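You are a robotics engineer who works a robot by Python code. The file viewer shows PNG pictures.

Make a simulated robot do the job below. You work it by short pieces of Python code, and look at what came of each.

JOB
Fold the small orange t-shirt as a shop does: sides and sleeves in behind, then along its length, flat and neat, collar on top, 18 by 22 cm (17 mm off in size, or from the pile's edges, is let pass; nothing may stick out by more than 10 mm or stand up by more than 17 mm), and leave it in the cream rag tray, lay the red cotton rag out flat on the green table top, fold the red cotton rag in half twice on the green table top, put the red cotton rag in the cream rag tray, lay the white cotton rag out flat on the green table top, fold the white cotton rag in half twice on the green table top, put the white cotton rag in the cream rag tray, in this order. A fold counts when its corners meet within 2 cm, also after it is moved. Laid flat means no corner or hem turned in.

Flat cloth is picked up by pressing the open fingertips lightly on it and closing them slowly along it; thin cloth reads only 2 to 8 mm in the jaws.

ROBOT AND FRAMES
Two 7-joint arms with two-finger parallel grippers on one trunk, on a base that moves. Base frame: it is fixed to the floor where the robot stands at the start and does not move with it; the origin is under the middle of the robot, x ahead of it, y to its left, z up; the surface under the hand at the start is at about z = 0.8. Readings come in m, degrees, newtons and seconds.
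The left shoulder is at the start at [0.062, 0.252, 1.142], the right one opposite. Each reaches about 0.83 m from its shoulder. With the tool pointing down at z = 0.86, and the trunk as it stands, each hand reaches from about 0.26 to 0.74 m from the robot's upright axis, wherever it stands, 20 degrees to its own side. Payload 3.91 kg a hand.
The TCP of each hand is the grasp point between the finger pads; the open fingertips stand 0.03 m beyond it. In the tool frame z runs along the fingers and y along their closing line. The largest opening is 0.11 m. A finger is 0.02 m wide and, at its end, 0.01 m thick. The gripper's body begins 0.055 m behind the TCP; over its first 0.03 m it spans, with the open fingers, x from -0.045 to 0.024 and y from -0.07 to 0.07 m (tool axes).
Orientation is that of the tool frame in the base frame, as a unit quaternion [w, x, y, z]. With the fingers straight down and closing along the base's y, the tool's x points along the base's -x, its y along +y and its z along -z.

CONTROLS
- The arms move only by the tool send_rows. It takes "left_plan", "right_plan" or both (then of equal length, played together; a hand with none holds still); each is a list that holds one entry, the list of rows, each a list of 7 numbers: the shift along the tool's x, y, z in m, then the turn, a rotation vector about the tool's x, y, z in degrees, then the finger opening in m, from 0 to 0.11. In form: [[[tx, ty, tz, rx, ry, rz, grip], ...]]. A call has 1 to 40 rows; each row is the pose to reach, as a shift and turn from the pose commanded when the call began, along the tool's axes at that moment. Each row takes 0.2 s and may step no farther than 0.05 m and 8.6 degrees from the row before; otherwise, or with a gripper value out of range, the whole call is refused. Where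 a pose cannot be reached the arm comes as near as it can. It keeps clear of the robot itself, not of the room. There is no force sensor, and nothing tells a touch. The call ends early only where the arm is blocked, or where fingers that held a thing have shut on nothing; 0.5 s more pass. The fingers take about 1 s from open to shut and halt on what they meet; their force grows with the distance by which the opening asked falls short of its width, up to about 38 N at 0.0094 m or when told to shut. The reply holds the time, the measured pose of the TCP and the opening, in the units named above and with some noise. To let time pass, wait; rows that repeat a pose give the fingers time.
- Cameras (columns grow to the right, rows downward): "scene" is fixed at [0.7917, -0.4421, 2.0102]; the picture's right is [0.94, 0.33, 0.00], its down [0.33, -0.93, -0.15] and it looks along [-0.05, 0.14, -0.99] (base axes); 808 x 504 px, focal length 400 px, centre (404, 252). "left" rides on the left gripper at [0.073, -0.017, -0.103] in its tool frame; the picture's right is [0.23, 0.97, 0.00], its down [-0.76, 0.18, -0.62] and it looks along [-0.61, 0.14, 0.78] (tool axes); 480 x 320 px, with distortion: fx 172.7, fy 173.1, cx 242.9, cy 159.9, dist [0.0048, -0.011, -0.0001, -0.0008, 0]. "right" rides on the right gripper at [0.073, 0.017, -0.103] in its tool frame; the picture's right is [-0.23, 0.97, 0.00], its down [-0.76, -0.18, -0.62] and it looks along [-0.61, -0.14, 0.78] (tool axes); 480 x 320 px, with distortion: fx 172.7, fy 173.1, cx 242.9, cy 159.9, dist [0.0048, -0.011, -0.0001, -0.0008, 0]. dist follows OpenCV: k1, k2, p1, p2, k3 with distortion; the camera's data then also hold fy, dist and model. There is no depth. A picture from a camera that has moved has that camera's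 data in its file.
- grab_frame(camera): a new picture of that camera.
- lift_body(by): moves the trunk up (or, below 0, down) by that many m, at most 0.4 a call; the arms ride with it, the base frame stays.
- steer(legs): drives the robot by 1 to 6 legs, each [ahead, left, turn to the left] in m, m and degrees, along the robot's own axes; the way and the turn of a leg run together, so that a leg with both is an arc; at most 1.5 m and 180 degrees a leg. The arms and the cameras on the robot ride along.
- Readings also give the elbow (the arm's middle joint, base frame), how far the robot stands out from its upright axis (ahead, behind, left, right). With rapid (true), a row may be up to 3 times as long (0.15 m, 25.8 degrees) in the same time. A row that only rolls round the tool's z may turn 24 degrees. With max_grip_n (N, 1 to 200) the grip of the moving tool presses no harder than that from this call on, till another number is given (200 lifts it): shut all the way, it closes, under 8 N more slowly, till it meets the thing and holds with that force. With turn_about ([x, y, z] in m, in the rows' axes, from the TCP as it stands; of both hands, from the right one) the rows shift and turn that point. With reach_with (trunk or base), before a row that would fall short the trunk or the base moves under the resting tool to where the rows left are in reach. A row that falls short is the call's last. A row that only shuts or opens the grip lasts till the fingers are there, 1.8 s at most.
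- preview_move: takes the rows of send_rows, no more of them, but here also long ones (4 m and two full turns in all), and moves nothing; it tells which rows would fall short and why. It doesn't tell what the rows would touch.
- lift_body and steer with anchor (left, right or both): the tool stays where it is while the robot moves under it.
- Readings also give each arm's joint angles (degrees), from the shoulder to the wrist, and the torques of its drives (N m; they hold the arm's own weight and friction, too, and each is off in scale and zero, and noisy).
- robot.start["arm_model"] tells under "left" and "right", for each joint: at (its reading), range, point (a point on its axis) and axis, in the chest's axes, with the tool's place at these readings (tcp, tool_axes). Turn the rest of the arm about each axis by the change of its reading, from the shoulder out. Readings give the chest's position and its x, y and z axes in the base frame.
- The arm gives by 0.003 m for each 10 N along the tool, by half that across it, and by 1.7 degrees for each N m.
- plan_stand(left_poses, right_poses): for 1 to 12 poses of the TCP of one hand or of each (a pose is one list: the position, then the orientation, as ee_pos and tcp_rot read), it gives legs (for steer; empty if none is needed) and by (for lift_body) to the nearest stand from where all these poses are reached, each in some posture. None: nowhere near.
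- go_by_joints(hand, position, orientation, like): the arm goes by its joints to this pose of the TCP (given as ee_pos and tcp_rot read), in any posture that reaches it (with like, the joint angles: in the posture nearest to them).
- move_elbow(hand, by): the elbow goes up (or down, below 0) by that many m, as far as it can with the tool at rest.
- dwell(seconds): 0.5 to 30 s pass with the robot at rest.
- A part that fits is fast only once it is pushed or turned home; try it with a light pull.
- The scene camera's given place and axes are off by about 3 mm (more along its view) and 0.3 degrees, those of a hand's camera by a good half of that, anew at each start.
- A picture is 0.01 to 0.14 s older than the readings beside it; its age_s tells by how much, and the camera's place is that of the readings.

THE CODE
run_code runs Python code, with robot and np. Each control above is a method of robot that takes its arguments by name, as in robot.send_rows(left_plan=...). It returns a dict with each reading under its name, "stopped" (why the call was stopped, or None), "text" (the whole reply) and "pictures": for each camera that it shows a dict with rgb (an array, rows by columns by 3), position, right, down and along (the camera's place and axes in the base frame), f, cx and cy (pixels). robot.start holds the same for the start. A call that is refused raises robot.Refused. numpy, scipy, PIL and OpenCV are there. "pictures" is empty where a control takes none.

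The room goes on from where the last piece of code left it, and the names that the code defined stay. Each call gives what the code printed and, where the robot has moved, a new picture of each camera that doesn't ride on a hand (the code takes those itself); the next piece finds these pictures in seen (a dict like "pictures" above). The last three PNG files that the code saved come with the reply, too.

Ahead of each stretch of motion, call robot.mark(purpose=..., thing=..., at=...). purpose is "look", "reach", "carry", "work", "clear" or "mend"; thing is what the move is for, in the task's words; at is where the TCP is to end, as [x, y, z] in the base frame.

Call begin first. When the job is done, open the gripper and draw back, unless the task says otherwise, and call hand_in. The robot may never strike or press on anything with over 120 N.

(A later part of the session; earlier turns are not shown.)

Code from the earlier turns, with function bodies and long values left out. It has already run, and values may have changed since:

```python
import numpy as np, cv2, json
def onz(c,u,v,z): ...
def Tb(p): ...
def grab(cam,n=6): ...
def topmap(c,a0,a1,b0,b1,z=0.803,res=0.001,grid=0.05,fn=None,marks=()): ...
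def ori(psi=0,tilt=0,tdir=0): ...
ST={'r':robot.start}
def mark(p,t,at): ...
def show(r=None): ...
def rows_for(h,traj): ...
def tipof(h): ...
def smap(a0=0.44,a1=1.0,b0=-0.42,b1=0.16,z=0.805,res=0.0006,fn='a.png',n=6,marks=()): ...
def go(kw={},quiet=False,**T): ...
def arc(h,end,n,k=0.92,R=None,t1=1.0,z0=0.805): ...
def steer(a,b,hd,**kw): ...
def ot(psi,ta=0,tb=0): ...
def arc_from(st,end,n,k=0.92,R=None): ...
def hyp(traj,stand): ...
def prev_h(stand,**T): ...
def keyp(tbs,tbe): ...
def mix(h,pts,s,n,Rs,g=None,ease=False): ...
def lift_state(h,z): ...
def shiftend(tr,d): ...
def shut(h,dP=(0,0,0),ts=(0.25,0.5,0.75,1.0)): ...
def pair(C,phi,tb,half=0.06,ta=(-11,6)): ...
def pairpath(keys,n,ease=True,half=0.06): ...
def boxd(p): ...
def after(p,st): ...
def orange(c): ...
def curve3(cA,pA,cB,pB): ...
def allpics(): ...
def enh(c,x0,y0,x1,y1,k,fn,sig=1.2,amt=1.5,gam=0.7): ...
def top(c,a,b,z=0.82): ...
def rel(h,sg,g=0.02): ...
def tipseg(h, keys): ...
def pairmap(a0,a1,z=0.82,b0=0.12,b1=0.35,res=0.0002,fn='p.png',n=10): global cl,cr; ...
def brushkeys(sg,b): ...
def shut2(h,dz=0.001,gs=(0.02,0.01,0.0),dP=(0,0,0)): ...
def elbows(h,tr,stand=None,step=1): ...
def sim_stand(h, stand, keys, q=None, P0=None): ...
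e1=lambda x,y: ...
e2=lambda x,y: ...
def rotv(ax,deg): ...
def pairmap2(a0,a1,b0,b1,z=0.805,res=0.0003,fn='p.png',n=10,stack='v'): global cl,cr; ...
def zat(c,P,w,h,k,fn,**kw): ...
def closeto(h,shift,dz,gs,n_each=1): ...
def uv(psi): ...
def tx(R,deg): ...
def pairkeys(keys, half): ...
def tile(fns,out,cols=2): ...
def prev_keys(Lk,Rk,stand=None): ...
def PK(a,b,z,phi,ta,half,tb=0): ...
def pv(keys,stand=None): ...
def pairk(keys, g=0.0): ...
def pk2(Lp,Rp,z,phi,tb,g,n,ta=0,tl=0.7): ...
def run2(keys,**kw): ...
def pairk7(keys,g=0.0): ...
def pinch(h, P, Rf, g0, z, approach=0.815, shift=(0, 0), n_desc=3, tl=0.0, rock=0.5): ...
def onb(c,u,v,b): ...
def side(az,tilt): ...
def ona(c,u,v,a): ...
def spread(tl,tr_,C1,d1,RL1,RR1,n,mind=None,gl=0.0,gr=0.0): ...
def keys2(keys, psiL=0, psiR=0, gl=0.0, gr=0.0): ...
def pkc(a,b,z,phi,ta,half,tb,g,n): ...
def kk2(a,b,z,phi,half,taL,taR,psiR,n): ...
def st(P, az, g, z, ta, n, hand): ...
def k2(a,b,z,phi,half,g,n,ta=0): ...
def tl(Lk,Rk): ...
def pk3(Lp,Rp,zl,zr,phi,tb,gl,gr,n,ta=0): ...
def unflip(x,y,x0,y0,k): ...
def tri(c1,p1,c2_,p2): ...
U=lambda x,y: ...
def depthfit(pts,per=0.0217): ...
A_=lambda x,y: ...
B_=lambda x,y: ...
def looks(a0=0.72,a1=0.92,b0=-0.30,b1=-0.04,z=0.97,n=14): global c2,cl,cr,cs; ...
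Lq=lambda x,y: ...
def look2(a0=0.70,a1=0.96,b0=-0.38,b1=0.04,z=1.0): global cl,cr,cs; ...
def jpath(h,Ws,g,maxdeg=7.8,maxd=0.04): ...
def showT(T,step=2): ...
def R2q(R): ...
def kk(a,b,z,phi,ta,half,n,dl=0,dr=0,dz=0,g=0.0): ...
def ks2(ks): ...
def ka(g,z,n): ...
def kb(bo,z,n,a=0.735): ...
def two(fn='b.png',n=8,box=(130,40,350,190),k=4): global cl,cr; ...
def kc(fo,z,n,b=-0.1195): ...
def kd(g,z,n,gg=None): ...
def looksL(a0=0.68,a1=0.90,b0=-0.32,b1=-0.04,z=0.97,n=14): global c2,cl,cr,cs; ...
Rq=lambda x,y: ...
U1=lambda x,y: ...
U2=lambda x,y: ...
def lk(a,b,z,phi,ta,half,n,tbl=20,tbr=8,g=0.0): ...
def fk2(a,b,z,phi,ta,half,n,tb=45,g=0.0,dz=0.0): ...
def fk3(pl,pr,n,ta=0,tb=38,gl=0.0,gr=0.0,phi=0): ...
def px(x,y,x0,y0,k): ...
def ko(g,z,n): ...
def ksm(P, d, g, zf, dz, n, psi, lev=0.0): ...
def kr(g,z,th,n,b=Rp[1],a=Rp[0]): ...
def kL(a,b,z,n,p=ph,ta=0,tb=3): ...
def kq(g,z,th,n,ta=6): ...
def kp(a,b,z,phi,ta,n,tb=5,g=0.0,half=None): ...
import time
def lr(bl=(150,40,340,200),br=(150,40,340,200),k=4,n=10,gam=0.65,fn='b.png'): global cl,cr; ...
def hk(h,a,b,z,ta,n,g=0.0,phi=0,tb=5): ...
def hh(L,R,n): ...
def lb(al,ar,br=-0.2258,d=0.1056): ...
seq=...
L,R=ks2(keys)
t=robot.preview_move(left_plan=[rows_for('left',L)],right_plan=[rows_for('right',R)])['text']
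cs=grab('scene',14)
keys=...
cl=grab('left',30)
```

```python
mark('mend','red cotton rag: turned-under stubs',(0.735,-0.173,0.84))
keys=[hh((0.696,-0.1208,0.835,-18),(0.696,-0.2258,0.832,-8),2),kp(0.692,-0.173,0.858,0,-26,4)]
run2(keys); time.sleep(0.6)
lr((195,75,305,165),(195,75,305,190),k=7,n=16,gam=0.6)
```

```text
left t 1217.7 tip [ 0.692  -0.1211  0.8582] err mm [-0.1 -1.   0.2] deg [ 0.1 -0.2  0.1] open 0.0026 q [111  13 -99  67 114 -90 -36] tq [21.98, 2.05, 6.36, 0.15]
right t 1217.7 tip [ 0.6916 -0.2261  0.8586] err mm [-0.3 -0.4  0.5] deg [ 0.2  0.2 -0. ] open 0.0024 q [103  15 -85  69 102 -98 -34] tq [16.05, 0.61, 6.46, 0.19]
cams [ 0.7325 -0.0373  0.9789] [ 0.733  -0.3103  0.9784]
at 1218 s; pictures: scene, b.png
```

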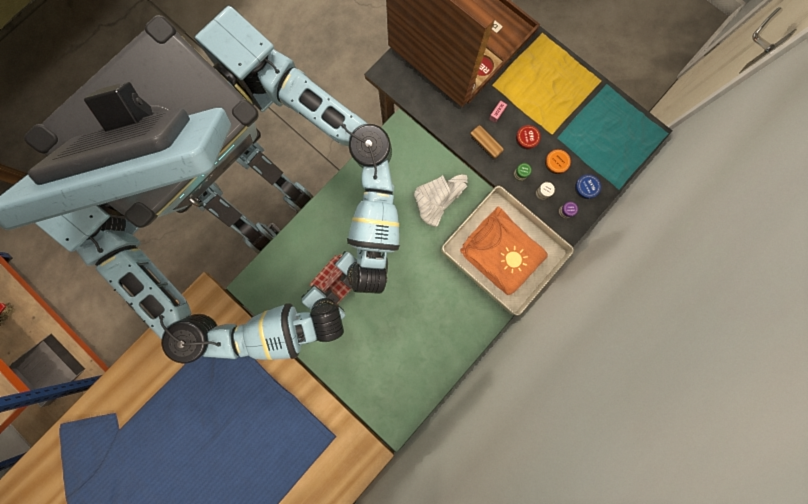

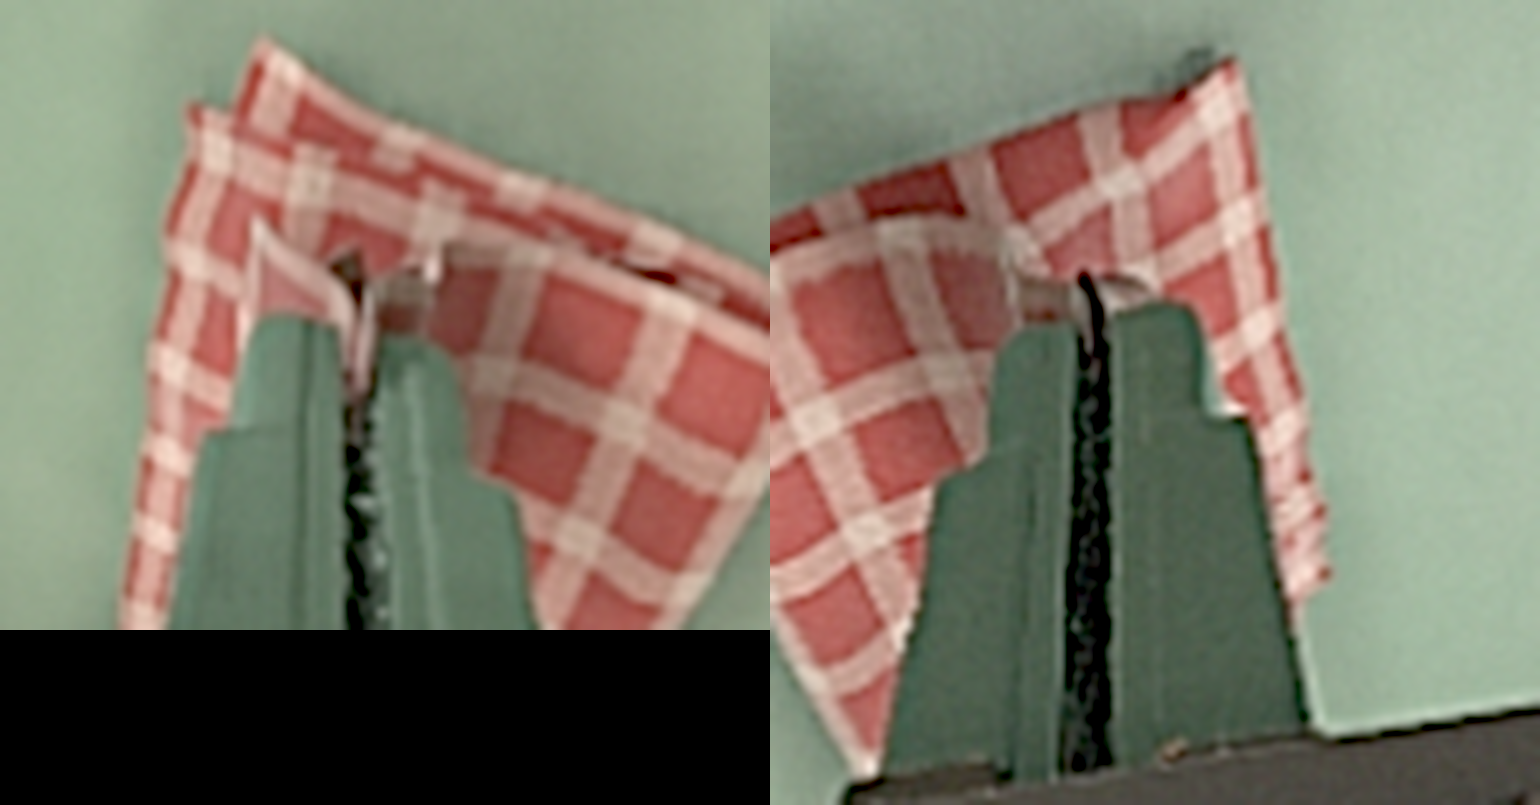

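```python
keys=[kp(0.688,-0.168,0.851,0,-32,2),kp(0.691,-0.168,0.843,0,-34,2),kp(0.704,-0.170,0.839,0,-34,3),kp(0.715,-0.172,0.835,0,-32,3),kp(0.725,-0.173,0.829,0,-28,3),kp(0.732,-0.174,0.821,0,-18,3),kp(0.737,-0.174,0.814,0,-6,3)]
L,R=ks2(keys)
t=robot.preview_move(left_plan=[rows_for('left',L)],right_plan=[rows_for('right',R)])['text']; print(t[:300])
if 'every row' in t:
    run2(keys); time.sleep(0.5)
    lr((150,65,280,175),(210,65,340,190),k=6,n=20,gam=0.8)
    pairmap2(0.61,0.79,-0.25,-0.08,z=0.806,res=0.0003,stack='h')
```

```text
every row is in reach
left t 1222.3 tip [ 0.7372 -0.1217  0.8147] err mm [ 0.3 -0.3  0.7] deg [-0.3  0.1  0.1] open 0.0029 q [ 112   15 -104   74   99  -74  -32] tq [20.37, 2.46, 5.93, -0.64]
right t 1222.3 tip [ 0.7366 -0.2266  0.8151] err mm [-0.5  0.1  1.1] deg [ 0.2 -0.1 -0. ] open 0.0026 q [103  18 -91  76  87 -82 -31] tq [15.26, 1.75, 6.44, 0.0]
cams [ 0.7349 -0.0377  0.9417] [ 0.7341 -0.3106  0.9421]
cams [ 0.7349 -0.0377  0.9417] [ 0.7341 -0.3106  0.9421]
at 1222 s; pictures: scene, b.png, p.png
```

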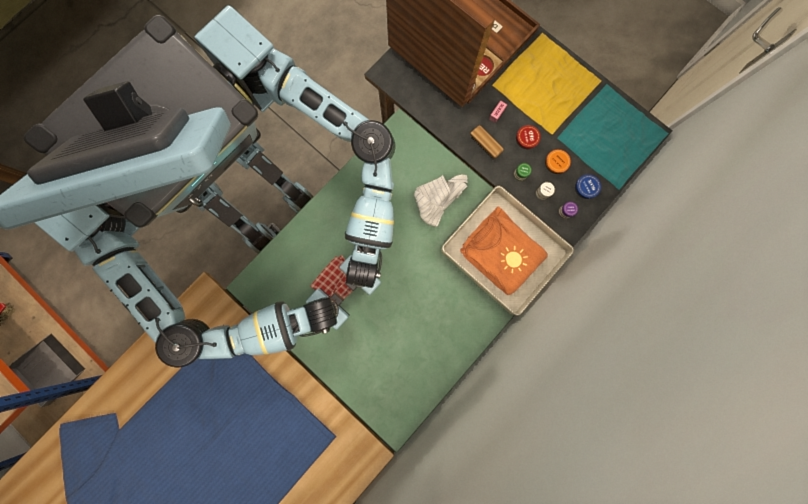

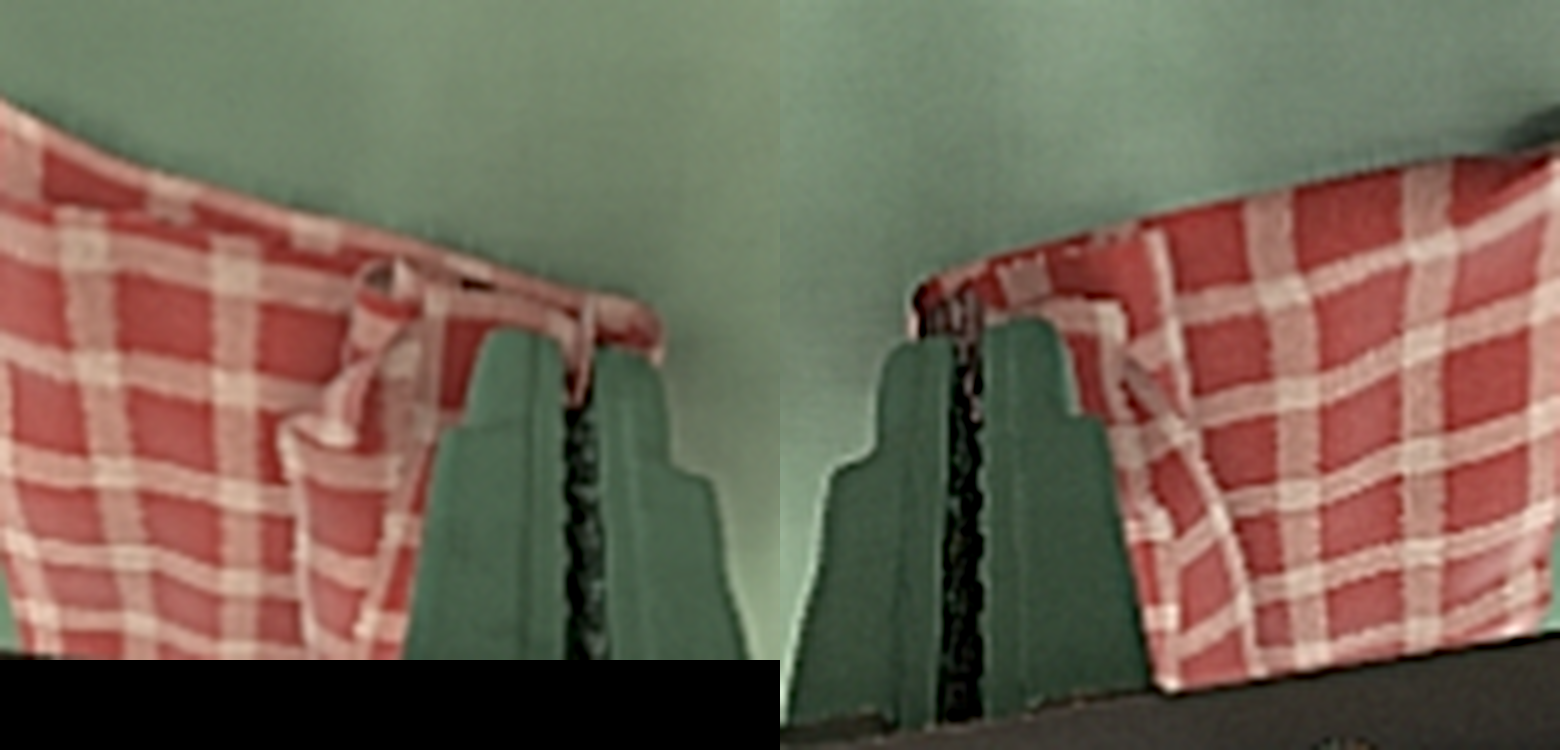

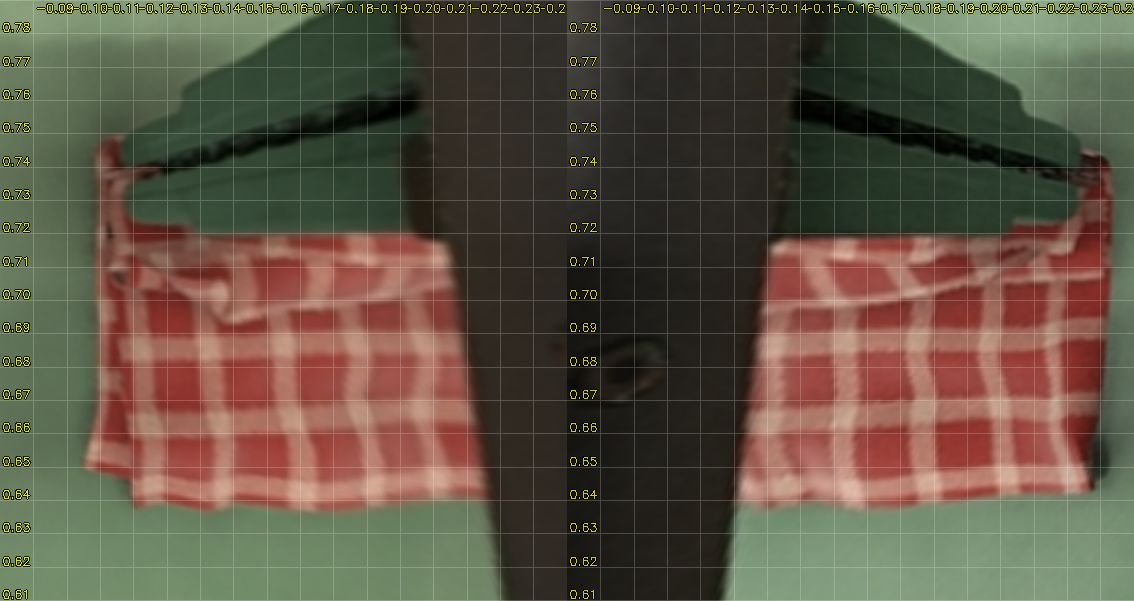

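```python
cl=grab('left',40); enh(cl,188,100,248,160,17,'a.png',sig=0.9,amt=1.8,gam=0.95)
cs=grab('scene',14); topmap(cs,0.62,0.78,-0.26,-0.07,z=0.81,res=0.00025,grid=0.02,fn='c.png')
```

```text
at 1222 s; pictures: a.png, c.png
```

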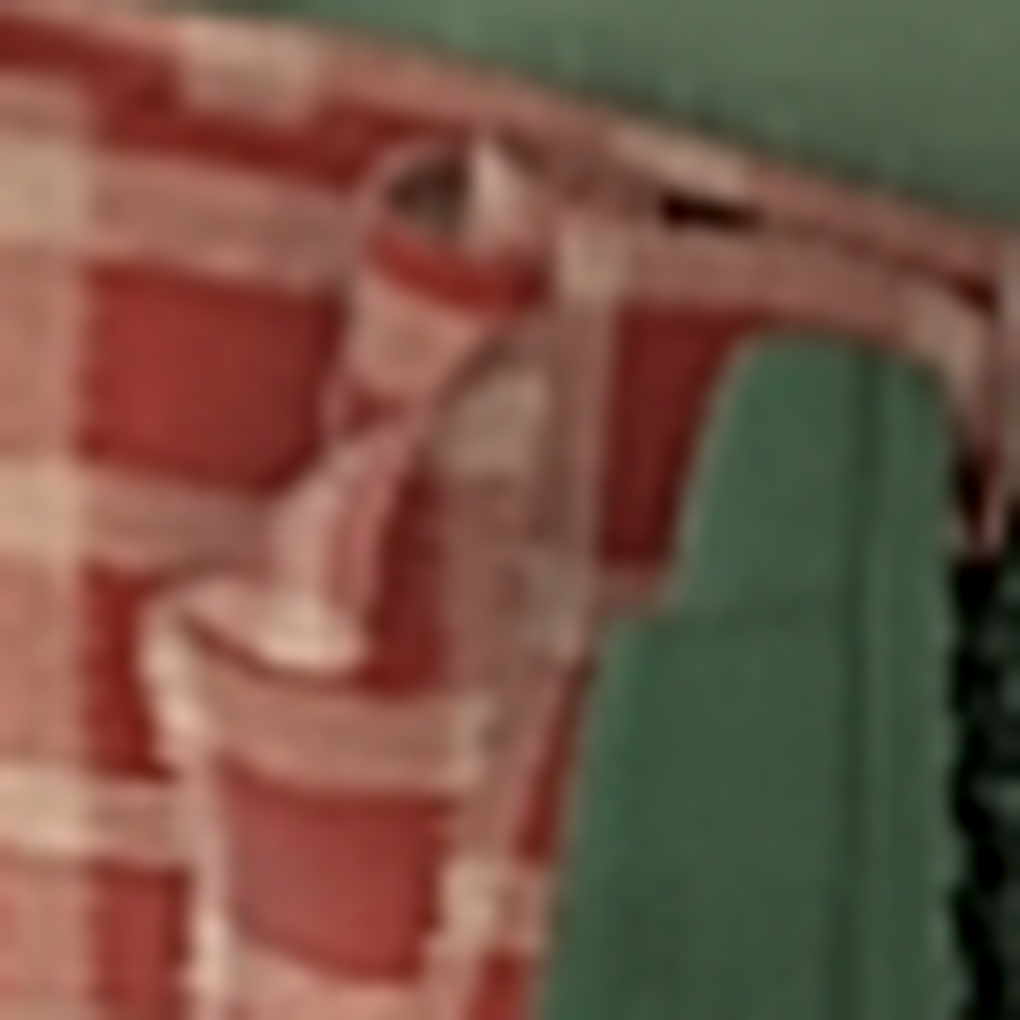

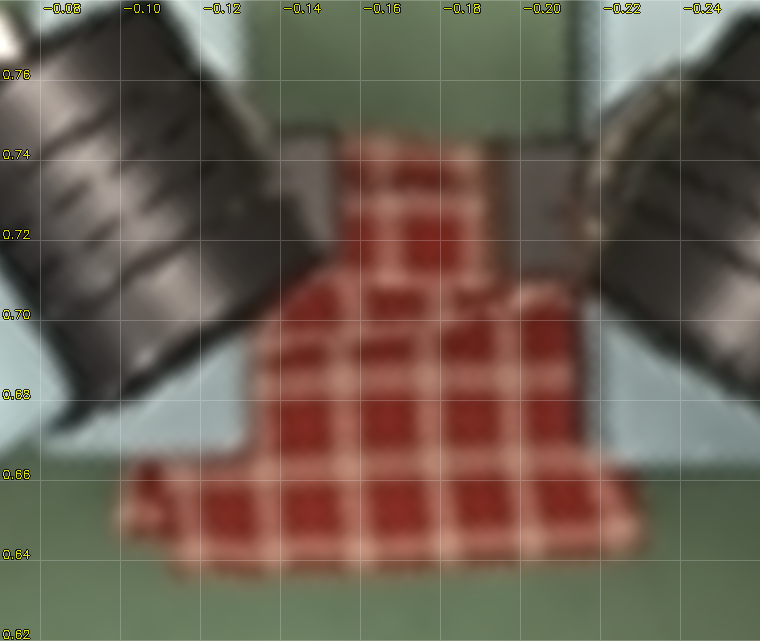

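```python
mark('mend','red cotton rag: curled corner',(0.72,-0.122,0.855))
keys=[hh((0.737,-0.1212,0.813,-3),(0.737,-0.2268,0.809,-2),2),
      (hk('left',0.733,-0.1212,0.814,-2,3,g=0.014),hk('right',0.737,-0.2268,0.809,-2,3)),
      (hk('left',0.724,-0.120,0.822,-1,3,g=0.035),hk('right',0.737,-0.2268,0.809,-2,3)),
      (hk('left',0.712,-0.118,0.828,0,3,g=0.065),hk('right',0.737,-0.2268,0.809,-2,3))]
run2(keys); time.sleep(0.5)
cl=grab('left',40); enh(cl,205,85,295,160,12,'a.png',sig=0.9,amt=1.8,gam=0.9)
topmap(cl,0.62,0.77,-0.20,-0.085,z=0.808,res=0.0002,grid=0.01,fn='p.png'); print(Tb(cl['position']))
```

```text
left t 1225.0 tip [ 0.7121 -0.1181  0.8279] err mm [ 0.  -0.1 -0.1] deg [ 0.  -0.1  0.1] open 0.0653 q [ 116   20 -107   89   92  -69  -21] tq [19.93, 0.52, 7.71, -0.24]
right t 1225.0 tip [ 0.737  -0.2285  0.8133] err mm [ 0.1 -1.6  4.3] deg [-0.1  0.2 -0.1] open 0.0026 q [104  19 -91  81  84 -80 -28] tq [12.77, -0.73, 5.29, 0.45]
[ 0.6956 -0.0345  0.9545]
at 1225 s; pictures: scene, a.png, p.png
```

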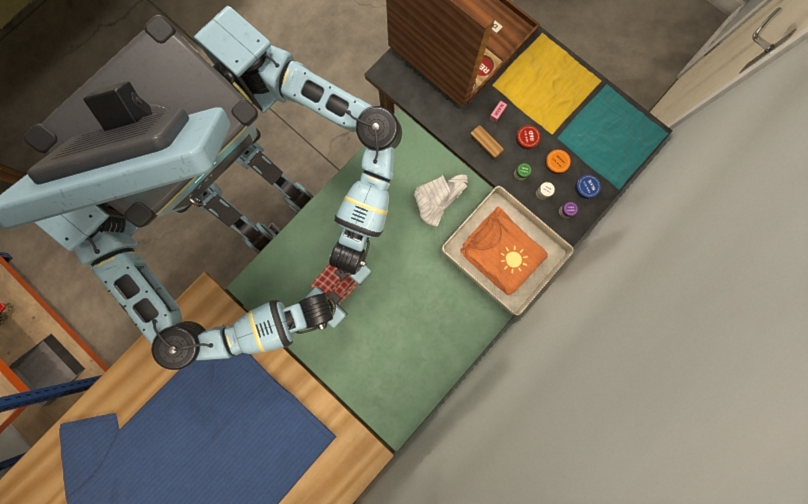

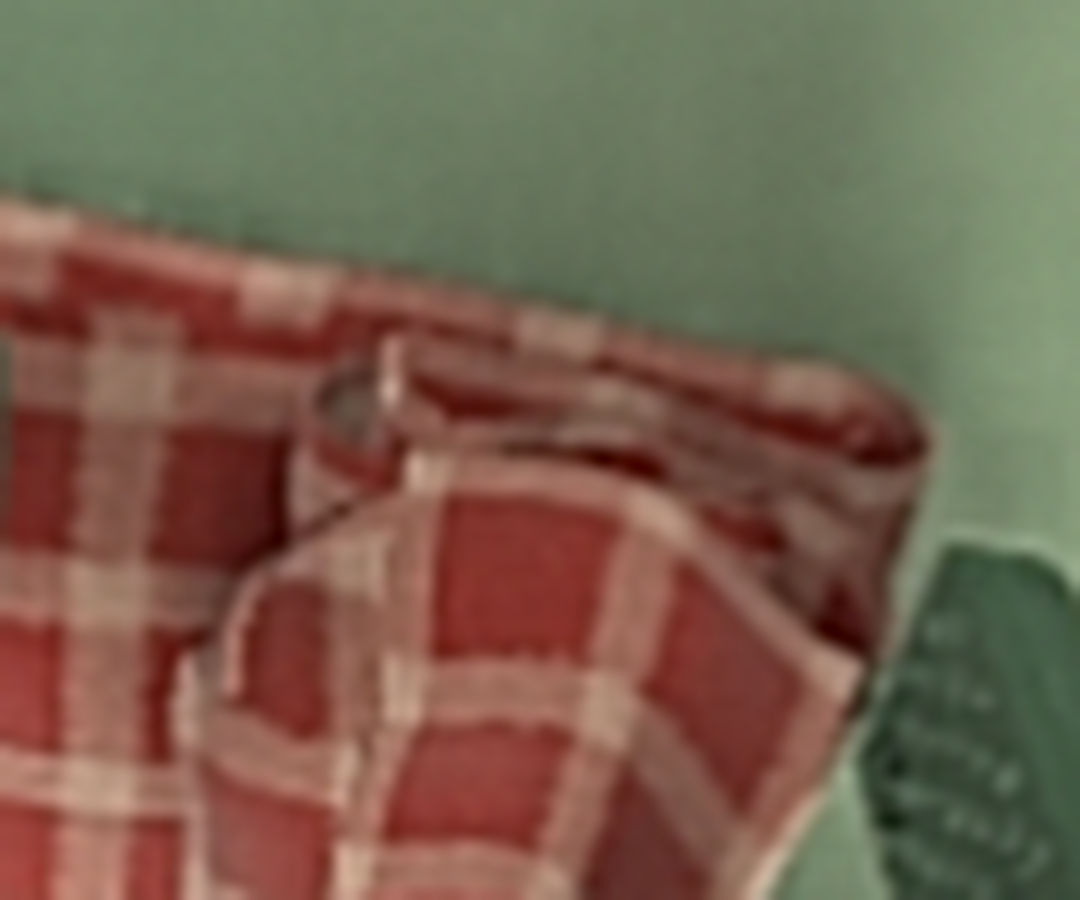

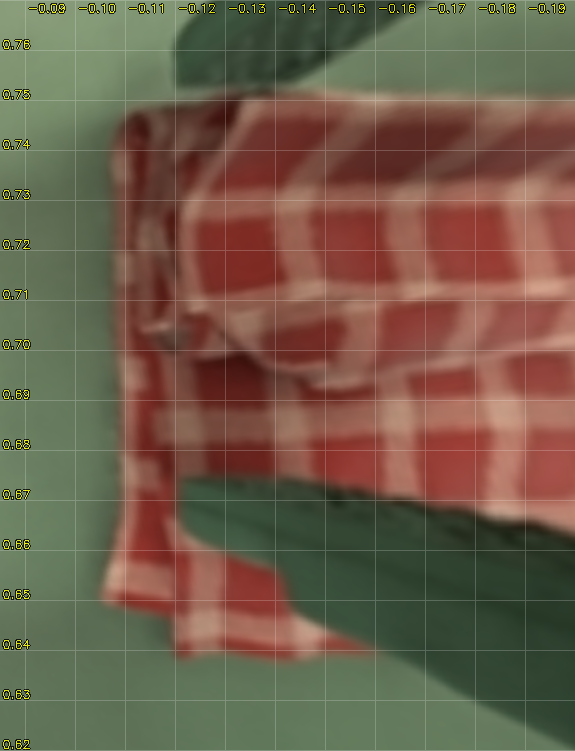

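```python
def kf(Pp,Ps,n,psi=None,lev=0.7,h='left'):
    # inner faces of pinning finger Pp and stroking finger Ps (a,b,z of their lowest edges)
    Pp=np.array(Pp,float);Ps=np.array(Ps,float); v=(Ps-Pp)[:2]; g=np.linalg.norm(v); d=v/g; dz=Ps[2]-Pp[2]
    t=np.degrees(np.arctan2(dz,g+0.01)); ang=np.degrees(np.arctan2(d[1],d[0]))
    if psi is None: psi=(ang+90+180)%360-180
    R=ori(psi,abs(t),ang if t>=0 else ang+180)
    if h=='left': R=tx(R,lev)
    c=np.array([*(Pp[:2]+d*g/2),min(Pp[2],Ps[2])+(g/2+0.01)*np.sin(np.radians(abs(t)))])
    return (c,R,g,n)
d=np.array([-0.97,0.243]); P0=np.array([0.741,-0.143])
def al(s,z): return (*(P0+d*s),z)
keys=[kf(al(-0.016,0.826),al(0.034,0.828),4),kf(al(-0.016,0.815),al(0.034,0.819),2),kf(al(0,0.814),al(0.034,0.817),3),kf(al(0,0.8035),al(0.034,0.8085),3),
      kf(al(0,0.8032),al(0.048,0.8055),4),kf(al(0,0.803),al(0.064,0.804),4)]
for k in keys: print(k[0].round(4),k[1][:,2].round(3),k[1][:,0].round(2),round(k[2],4))
L=tipseg('left',keys)
t=robot.preview_move(left_plan=[rows_for('left',L)])['text']; print(t[:400])
```

```text
[ 0.7323 -0.1408  0.8272] [-0.044  0.011 -0.999] [ 0.24  0.97 -0.  ] 0.05
[ 0.7323 -0.1408  0.8173] [-0.076  0.019 -0.997] [ 0.24  0.97 -0.  ] 0.05
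[ 0.7245 -0.1389  0.8158] [-0.078  0.019 -0.997] [0.24 0.97 0.  ] 0.034
[ 0.7245 -0.1389  0.8065] [-0.121  0.03  -0.992] [0.24 0.97 0.  ] 0.034
[ 0.7177 -0.1372  0.8045] [-0.05   0.013 -0.999] [ 0.24  0.97 -0.  ] 0.048
[ 0.71   -0.1352  0.8036] [-0.025  0.006 -1.   ] [ 0.24  0.97 -0.  ] 0.064
every row is in reach
at 1225 s; pictures: scene
```

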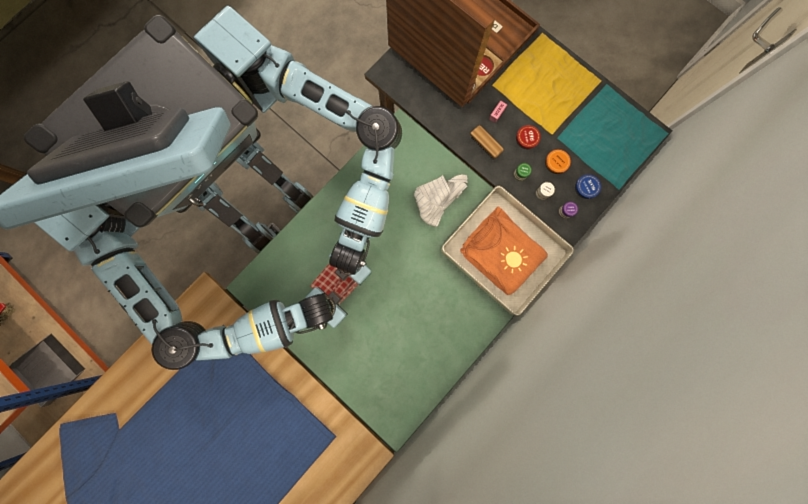

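```python
P0=np.array([0.741,-0.138])
keys=[kf(al(-0.016,0.826),al(0.034,0.828),4),kf(al(-0.016,0.815),al(0.034,0.819),2),kf(al(0,0.814),al(0.034,0.817),3),kf(al(0,0.8035),al(0.034,0.8085),3),
      kf(al(0,0.8032),al(0.048,0.8055),4),kf(al(0,0.803),al(0.064,0.804),4)]
L=tipseg('left',keys); R=tipseg('right',[hk('right',0.737,-0.2268,0.8105,-2,3,tb=10)])
go(left=L,right=R); time.sleep(0.3)
cl=grab('left',30); enh(cl,185,75,305,165,9,'a.png',sig=0.9,amt=1.8,gam=0.9)
topmap(cl,0.62,0.77,-0.20,-0.085,z=0.807,res=0.0002,grid=0.01,fn='p.png'); print(Tb(cl['position']))
```

```text
left t 1229.3 tip [ 0.7102 -0.1309  0.8057] err mm [ 0.1 -0.6  2.1] deg [-0.  -0.3  0.1] open 0.0643 q [ 114   14 -108   84   91  -72  -33] tq [18.02, 0.55, 6.64, 0.32]
right t 1229.3 tip [ 0.7373 -0.2287  0.8143] err mm [ 0.2 -1.8  3.8] deg [-0.1 -0.1 -0.1] open 0.0026 q [102  22 -90  82  84 -76 -30] tq [13.16, -0.23, 5.73, 0.38]
[ 0.7133 -0.0573  0.9391]
at 1229 s; pictures: scene, a.png, p.png
```

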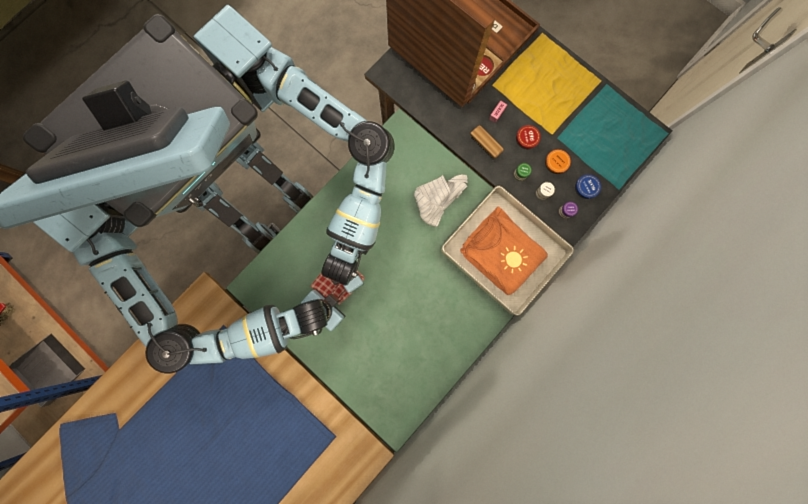

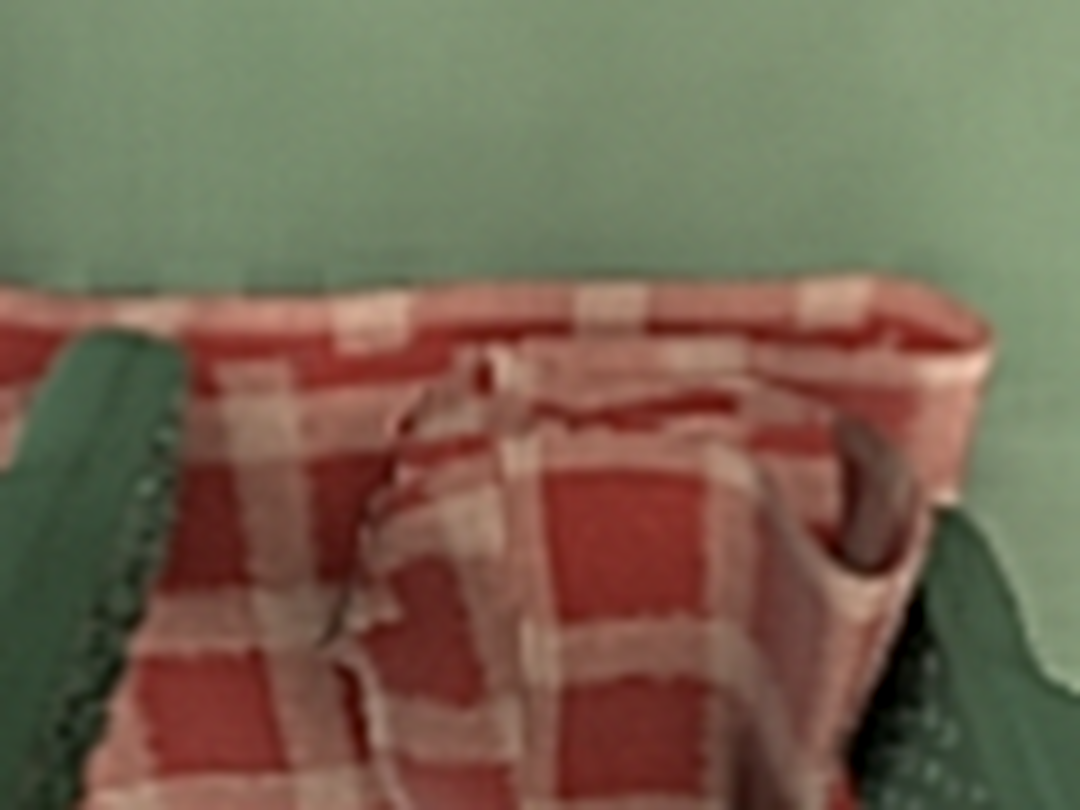

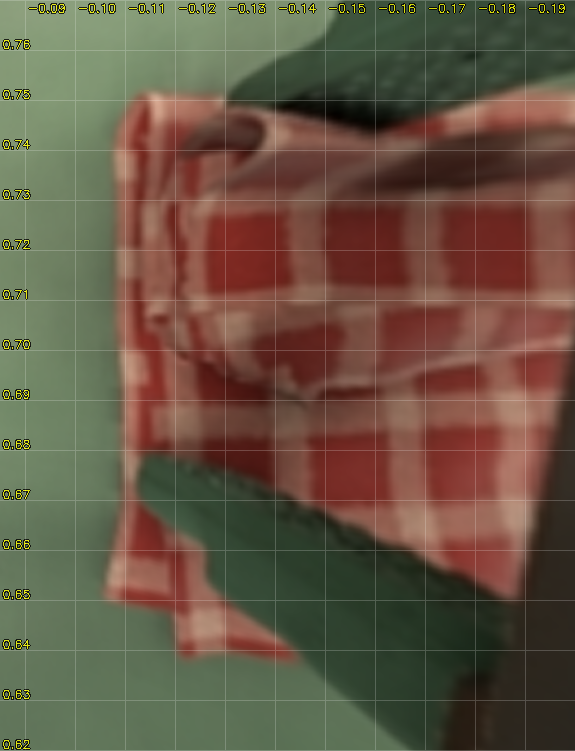

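```python
mark('mend','red cotton rag: take the ridge again',(0.739,-0.126,0.845))
keys=[kf(al(0,0.815),al(0.064,0.818),2),hk('left',0.722,-0.128,0.818,0,4,g=0.040),hk('left',0.731,-0.126,0.8145,0,3,g=0.022),hk('left',0.7375,-0.126,0.8135,0,3,g=0.008),hk('left',0.739,-0.126,0.8135,0.3,3,g=0.0),hk('left',0.739,-0.126,0.8135,0,2,g=0.0)]
L=tipseg('left',keys)
go(left=L); time.sleep(0.3)
lr((170,75,290,175),(200,75,320,175),k=6,n=12,gam=0.8)
```

```text
left t 1232.8 tip [ 0.7388 -0.1258  0.8136] err mm [-0.3  0.3  0.1] deg [-0.2 -0.2 -0.1] open 0.0026 q [ 113   16 -106   80   93  -69  -26] tq [21.34, 1.16, 7.41, -0.03]
cams [ 0.7227 -0.042   0.94  ] [ 0.7252 -0.3228  0.933 ]
at 1233 s; pictures: scene, b.png
```

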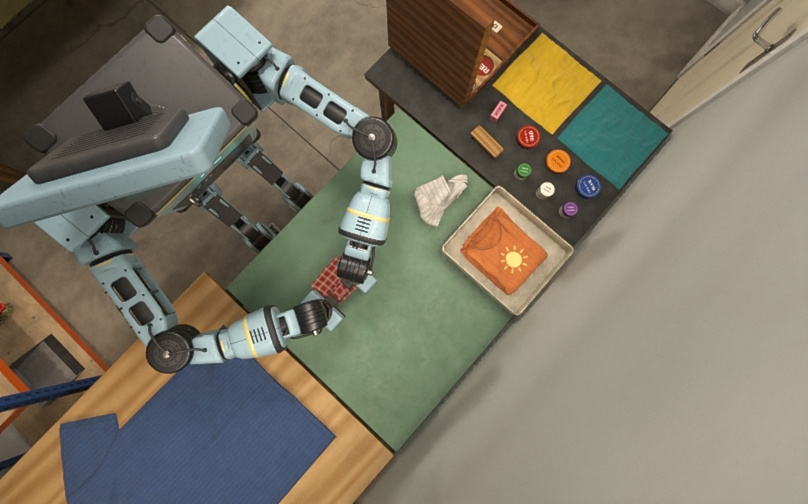

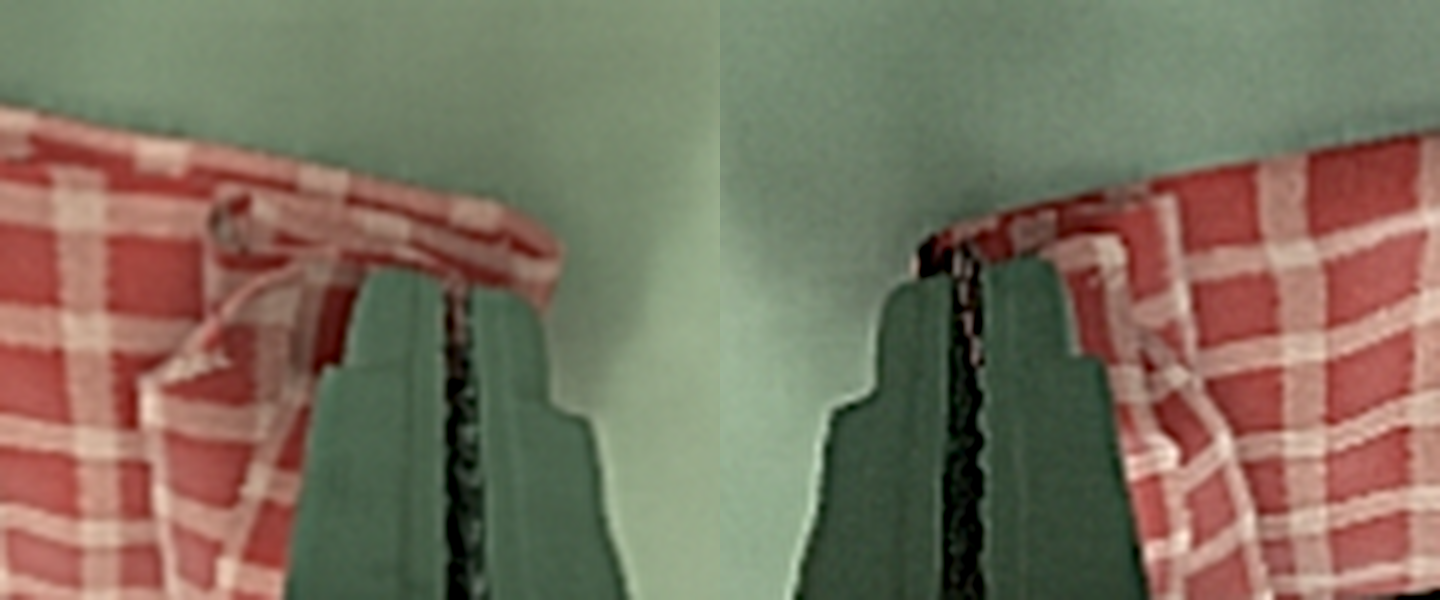

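```python
def pv(keys):
    L,R=ks2(keys); 
    L=L[::max(1,len(L)//38+1)]+[L[-1]]; R=R[::max(1,len(R)//38+1)]+[R[-1]]
    return robot.preview_move(left_plan=[rows_for('left',L)],right_plan=[rows_for('right',R)])['text']
for base in (0.06,0.03,0.0):
    s=0.2-base
    for ta in (30,45):
        print(base,ta,'edge',pv([kp(0.62,-0.176,0.9,0,10,3),kp(0.445+s,-0.176,0.80,0,ta,5)])[:160].replace('\n',' '))
    for ta in (0,-20): print(base,ta,'far',pv([kp(0.74,-0.176,0.88,0,0,2),kp(0.69+s,-0.176,0.81,0,ta,5)])[:160].replace('\n',' '))
    print(base,'hang',pv([kp(0.74,-0.176,0.95,0,0,2),kp(0.71+s,-0.176,1.03,0,10,5)])[:160].replace('\n',' '))
print([l for l in ST['r']['text'].split('\n') if 'stands' in l])
```

```text
0.06 30 edge every row is in reach
0.06 45 edge every row is in reach
0.06 0 far every row is in reach
0.06 -20 far left hand would fall short: row 6, 7, 8 (row 6: the arm is stretched; short by 0.007 m and 1.0 degrees; the last pose is in reach with the trunk moved by -0.2 m
0.06 hang every row is in reach
0.03 30 edge every row is in reach
0.03 45 edge every row is in reach
0.03 0 far every row is in reach
0.03 -20 far left hand would fall short: row 6, 7, 8 (row 6: the arm is stretched; short by 0.024 m and 3.0 degrees; no clear posture reaches the last pose from here; it doe
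0.03 hang every row is in reach
0.0 30 edge every row is in reach
0.0 45 edge every row is in reach
0.0 0 far left hand would fall short: row 7, 8 (row 7: the arm is stretched; short by 0.027 m and 0.0 degrees; the last pose is in reach with the trunk moved by -0.1 m; w
0.0 -20 far left hand would fall short: row 5, 6, 7, 8 (row 5: the arm is stretched; short by 0.006 m and 1.0 degrees; no clear posture reaches the last pose from here; it 
0.0 hang left hand would fall short: row 7, 8 (row 7: the arm is stretched; short by 0.007 m and 0.0 degrees; no clear posture reaches the last pose from here; it does w
['stands out: [0.6, 0.29, 0.39, 0.41]']
at 1233 s; pictures: scene
```

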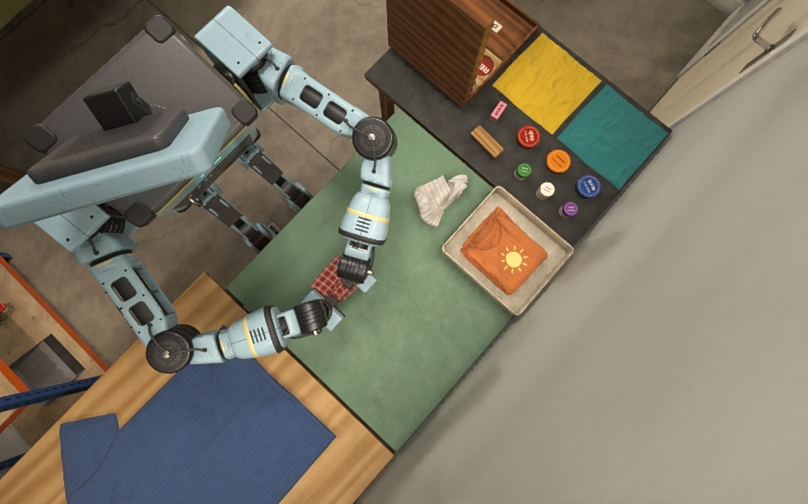

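```python
for p,z in [((100,370),0.5),((205,272),0.8),((0,255),1.0),((60,300),1.0)]: print(p,Tb(onz(seen['scene'],*p,z)).round(2))
mark('mend','red cotton rag: lay the strip out again',(0.71,-0.176,1.06))
h2=0.0507
keys=[kp(0.737,-0.1765,0.84,0,0,3,half=h2),kp(0.725,-0.1765,0.92,0,4,5,half=h2),kp(0.705,-0.1765,1.0,0,8,5,half=h2),kp(0.705,-0.1765,1.03,0,10,3,half=h2)]
run2(keys)
steer(0.065,-0.172,0,anchor='both')
time.sleep(2.0)
lr((195,50,285,170),(205,40,305,190),k=6,n=10,gam=0.55)
```

```text
(100, 370) [ 0.23 -1.    0.5 ]
(205, 272) [ 0.38 -0.42  0.8 ]
(0, 255) [ 0.05 -0.69  1.  ]
(60, 300) [ 0.25 -0.66  1.  ]
left t 1236.5 tip [ 0.7044 -0.1262  1.03  ] err mm [-0.5 -0.4  0. ] deg [0.  0.2 0.2] open 0.0026 q [135  22 -98  99 100 -80 -14] tq [18.68, 1.51, 8.13, -2.17]
right t 1236.5 tip [ 0.7042 -0.2281  1.0296] err mm [-0.7 -0.9 -0.4] deg [0.1 0.2 0.1] open 0.0024 q [123  25 -83 102  90 -92 -14] tq [14.15, 0.89, 7.82, -1.21]
['stands out: [0.68, 0.29, 0.36, 0.36]']
t 1239.7 stopped None base [ 0.065 -0.173 -0.3  ] chest [ 0.11  -0.174  1.156]
  left [ 0.7014 -0.1238  1.0592] z [ 0.17 -0.09 -0.98] x [ 0.02  1.   -0.09] open 0.0026 q [129.9, 10.9, -97.4, 61.6, 100.3, -82.6, -40.0] elb [0.45 0.11 1.23]
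  right [ 0.7006 -0.231   1.0593] z [ 0.17  0.08 -0.98] x [ 0.01 -1.   -0.08] open 0.0024 q [122.9, 11.5, -83.8, 62.5, 88.0, -89.8, -39.4] elb [ 0.46 -0.46  1.19]
cams [ 0.6683 -0.0427  1.1518] [ 0.6679 -0.3115  1.1511]
at 1240 s; pictures: scene, b.png
```

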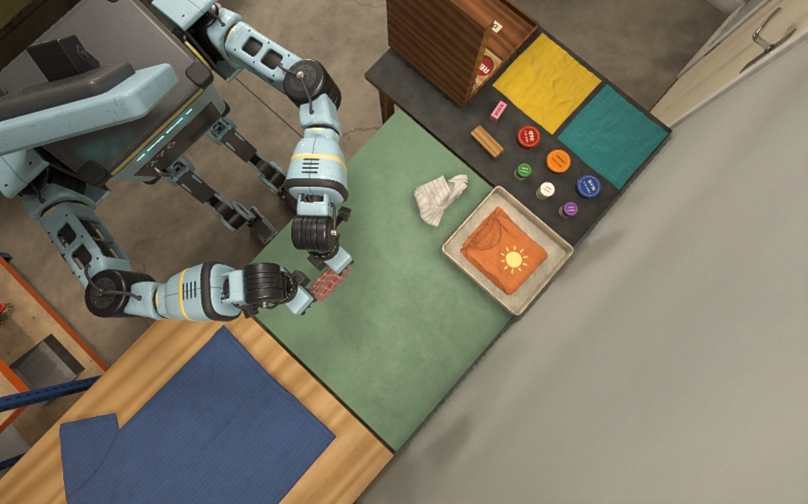

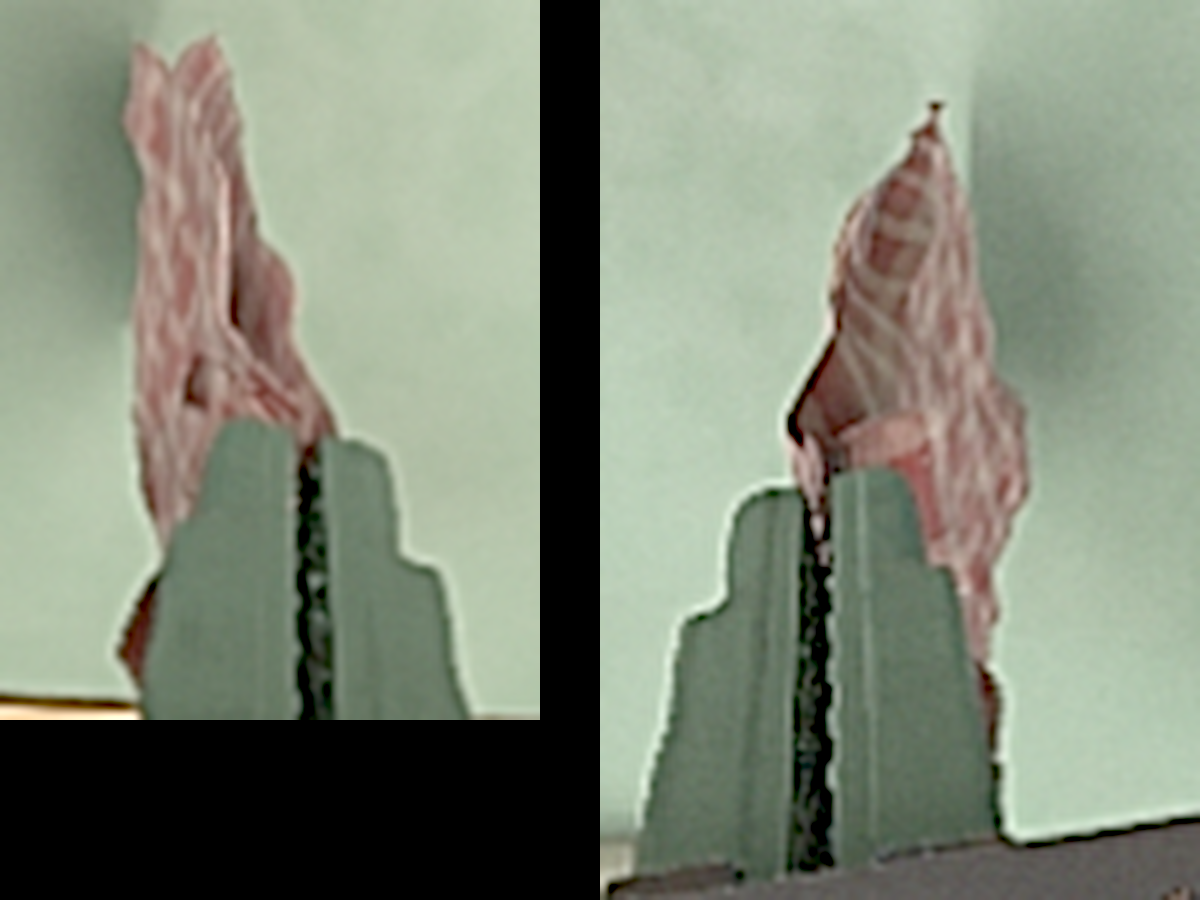

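```python
keys=[kp(0.712,-0.1775,1.008,0,10,3,half=h2),kp(0.68,-0.1775,0.999,0,8,4,half=h2),kp(0.64,-0.1775,0.988,0,6,4,half=h2),kp(0.60,-0.1775,0.968,0,4,4,half=h2),kp(0.56,-0.1775,0.94,0,2,4,half=h2)]
run2(keys); time.sleep(0.5)
pairmap2(0.54,0.72,-0.26,-0.09,z=0.803,res=0.0003,stack='h')
```

```text
left t 1244.5 tip [ 0.5593 -0.1263  0.9403] err mm [-0.6  0.3  0.3] deg [0.2 0.1 0.2] open 0.0026 q [ 126   23 -100   98   98  -78  -16] tq [18.71, 1.19, 8.09, -1.2]
right t 1244.5 tip [ 0.56   -0.2278  0.9395] err mm [-0.   0.3 -0.5] deg [ 0.1 -0.  -0.2] open 0.0024 q [115  24 -86  99  89 -88 -15] tq [14.19, 0.21, 8.03, -0.5]
cams [ 0.5393 -0.0432  1.0665] [ 0.5395 -0.3119  1.0647]
at 1245 s; pictures: scene, p.png
```

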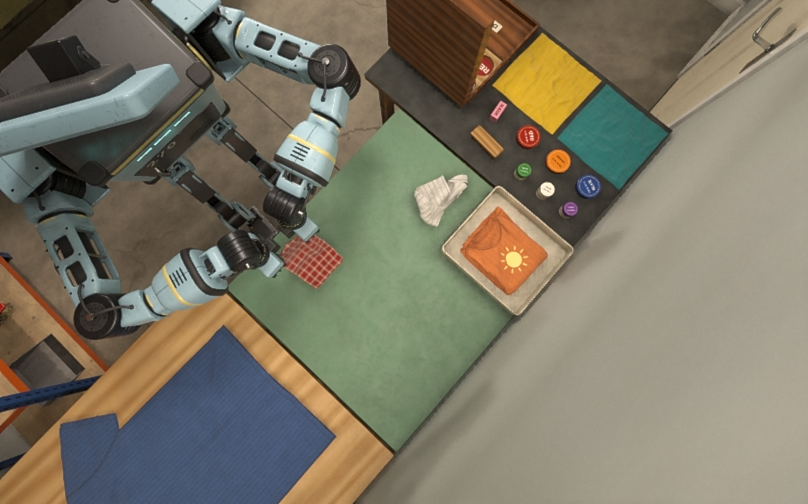

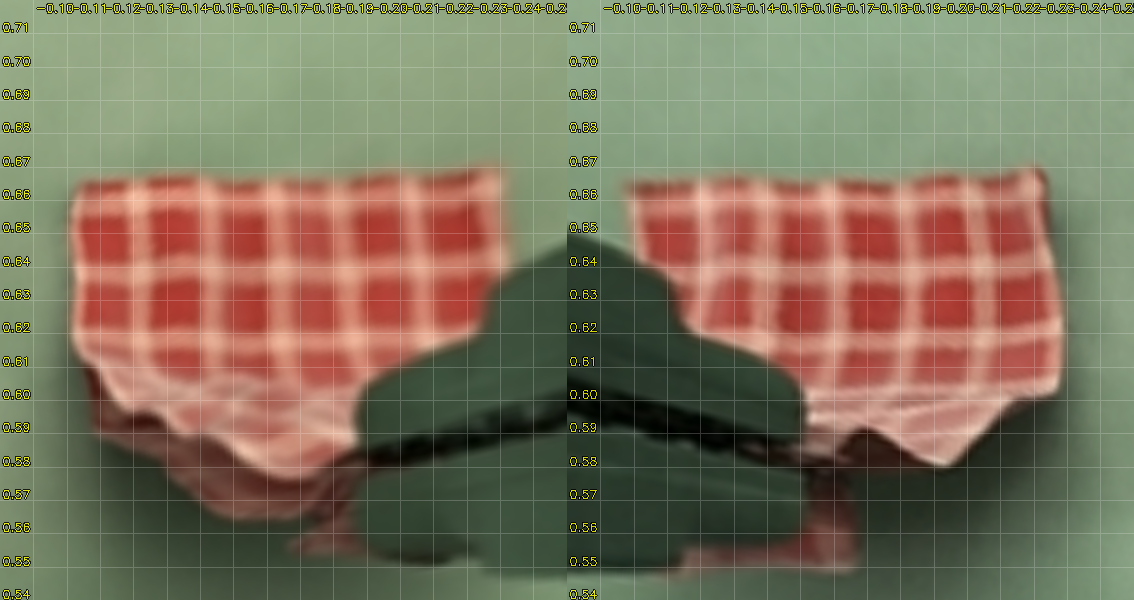

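```python
keys=[kp(0.525,-0.1775,0.905,0,0,4,half=h2),kp(0.492,-0.1775,0.875,0,0,4,half=h2),kp(0.462,-0.1775,0.858,0,0,4,half=h2),kp(0.448,-0.1775,0.835,0,0,3,half=h2),kp(0.436,-0.1775,0.812,0,0,4,half=h2)]
print(pv(keys)[:200])
run2(keys); time.sleep(0.5)
lr((170,60,330,190),(170,60,330,190),k=5,n=12,gam=0.7)
cs=smap(0.38,0.70,-0.29,-0.06,z=0.803,res=0.0004,fn='c.png',n=10)
```

```text
every row is in reach
left t 1248.8 tip [ 0.4358 -0.1259  0.8124] err mm [-0.1  0.9  0.4] deg [0.  0.1 0.2] open 0.0026 q [ 116   23 -111  118   79  -66    7] tq [17.07, 0.31, 7.35, 1.24]
right t 1248.8 tip [ 0.4364 -0.2283  0.8113] err mm [ 0.3 -0.1 -0.7] deg [-0.  -0.1  0.2] open 0.0024 q [101  27 -97 119  72 -80   3] tq [11.7, 0.47, 7.18, 1.11]
cams [ 0.4199 -0.0429  0.9392] [ 0.4201 -0.3119  0.9376]
at 1249 s; pictures: scene, b.png, c.png
```

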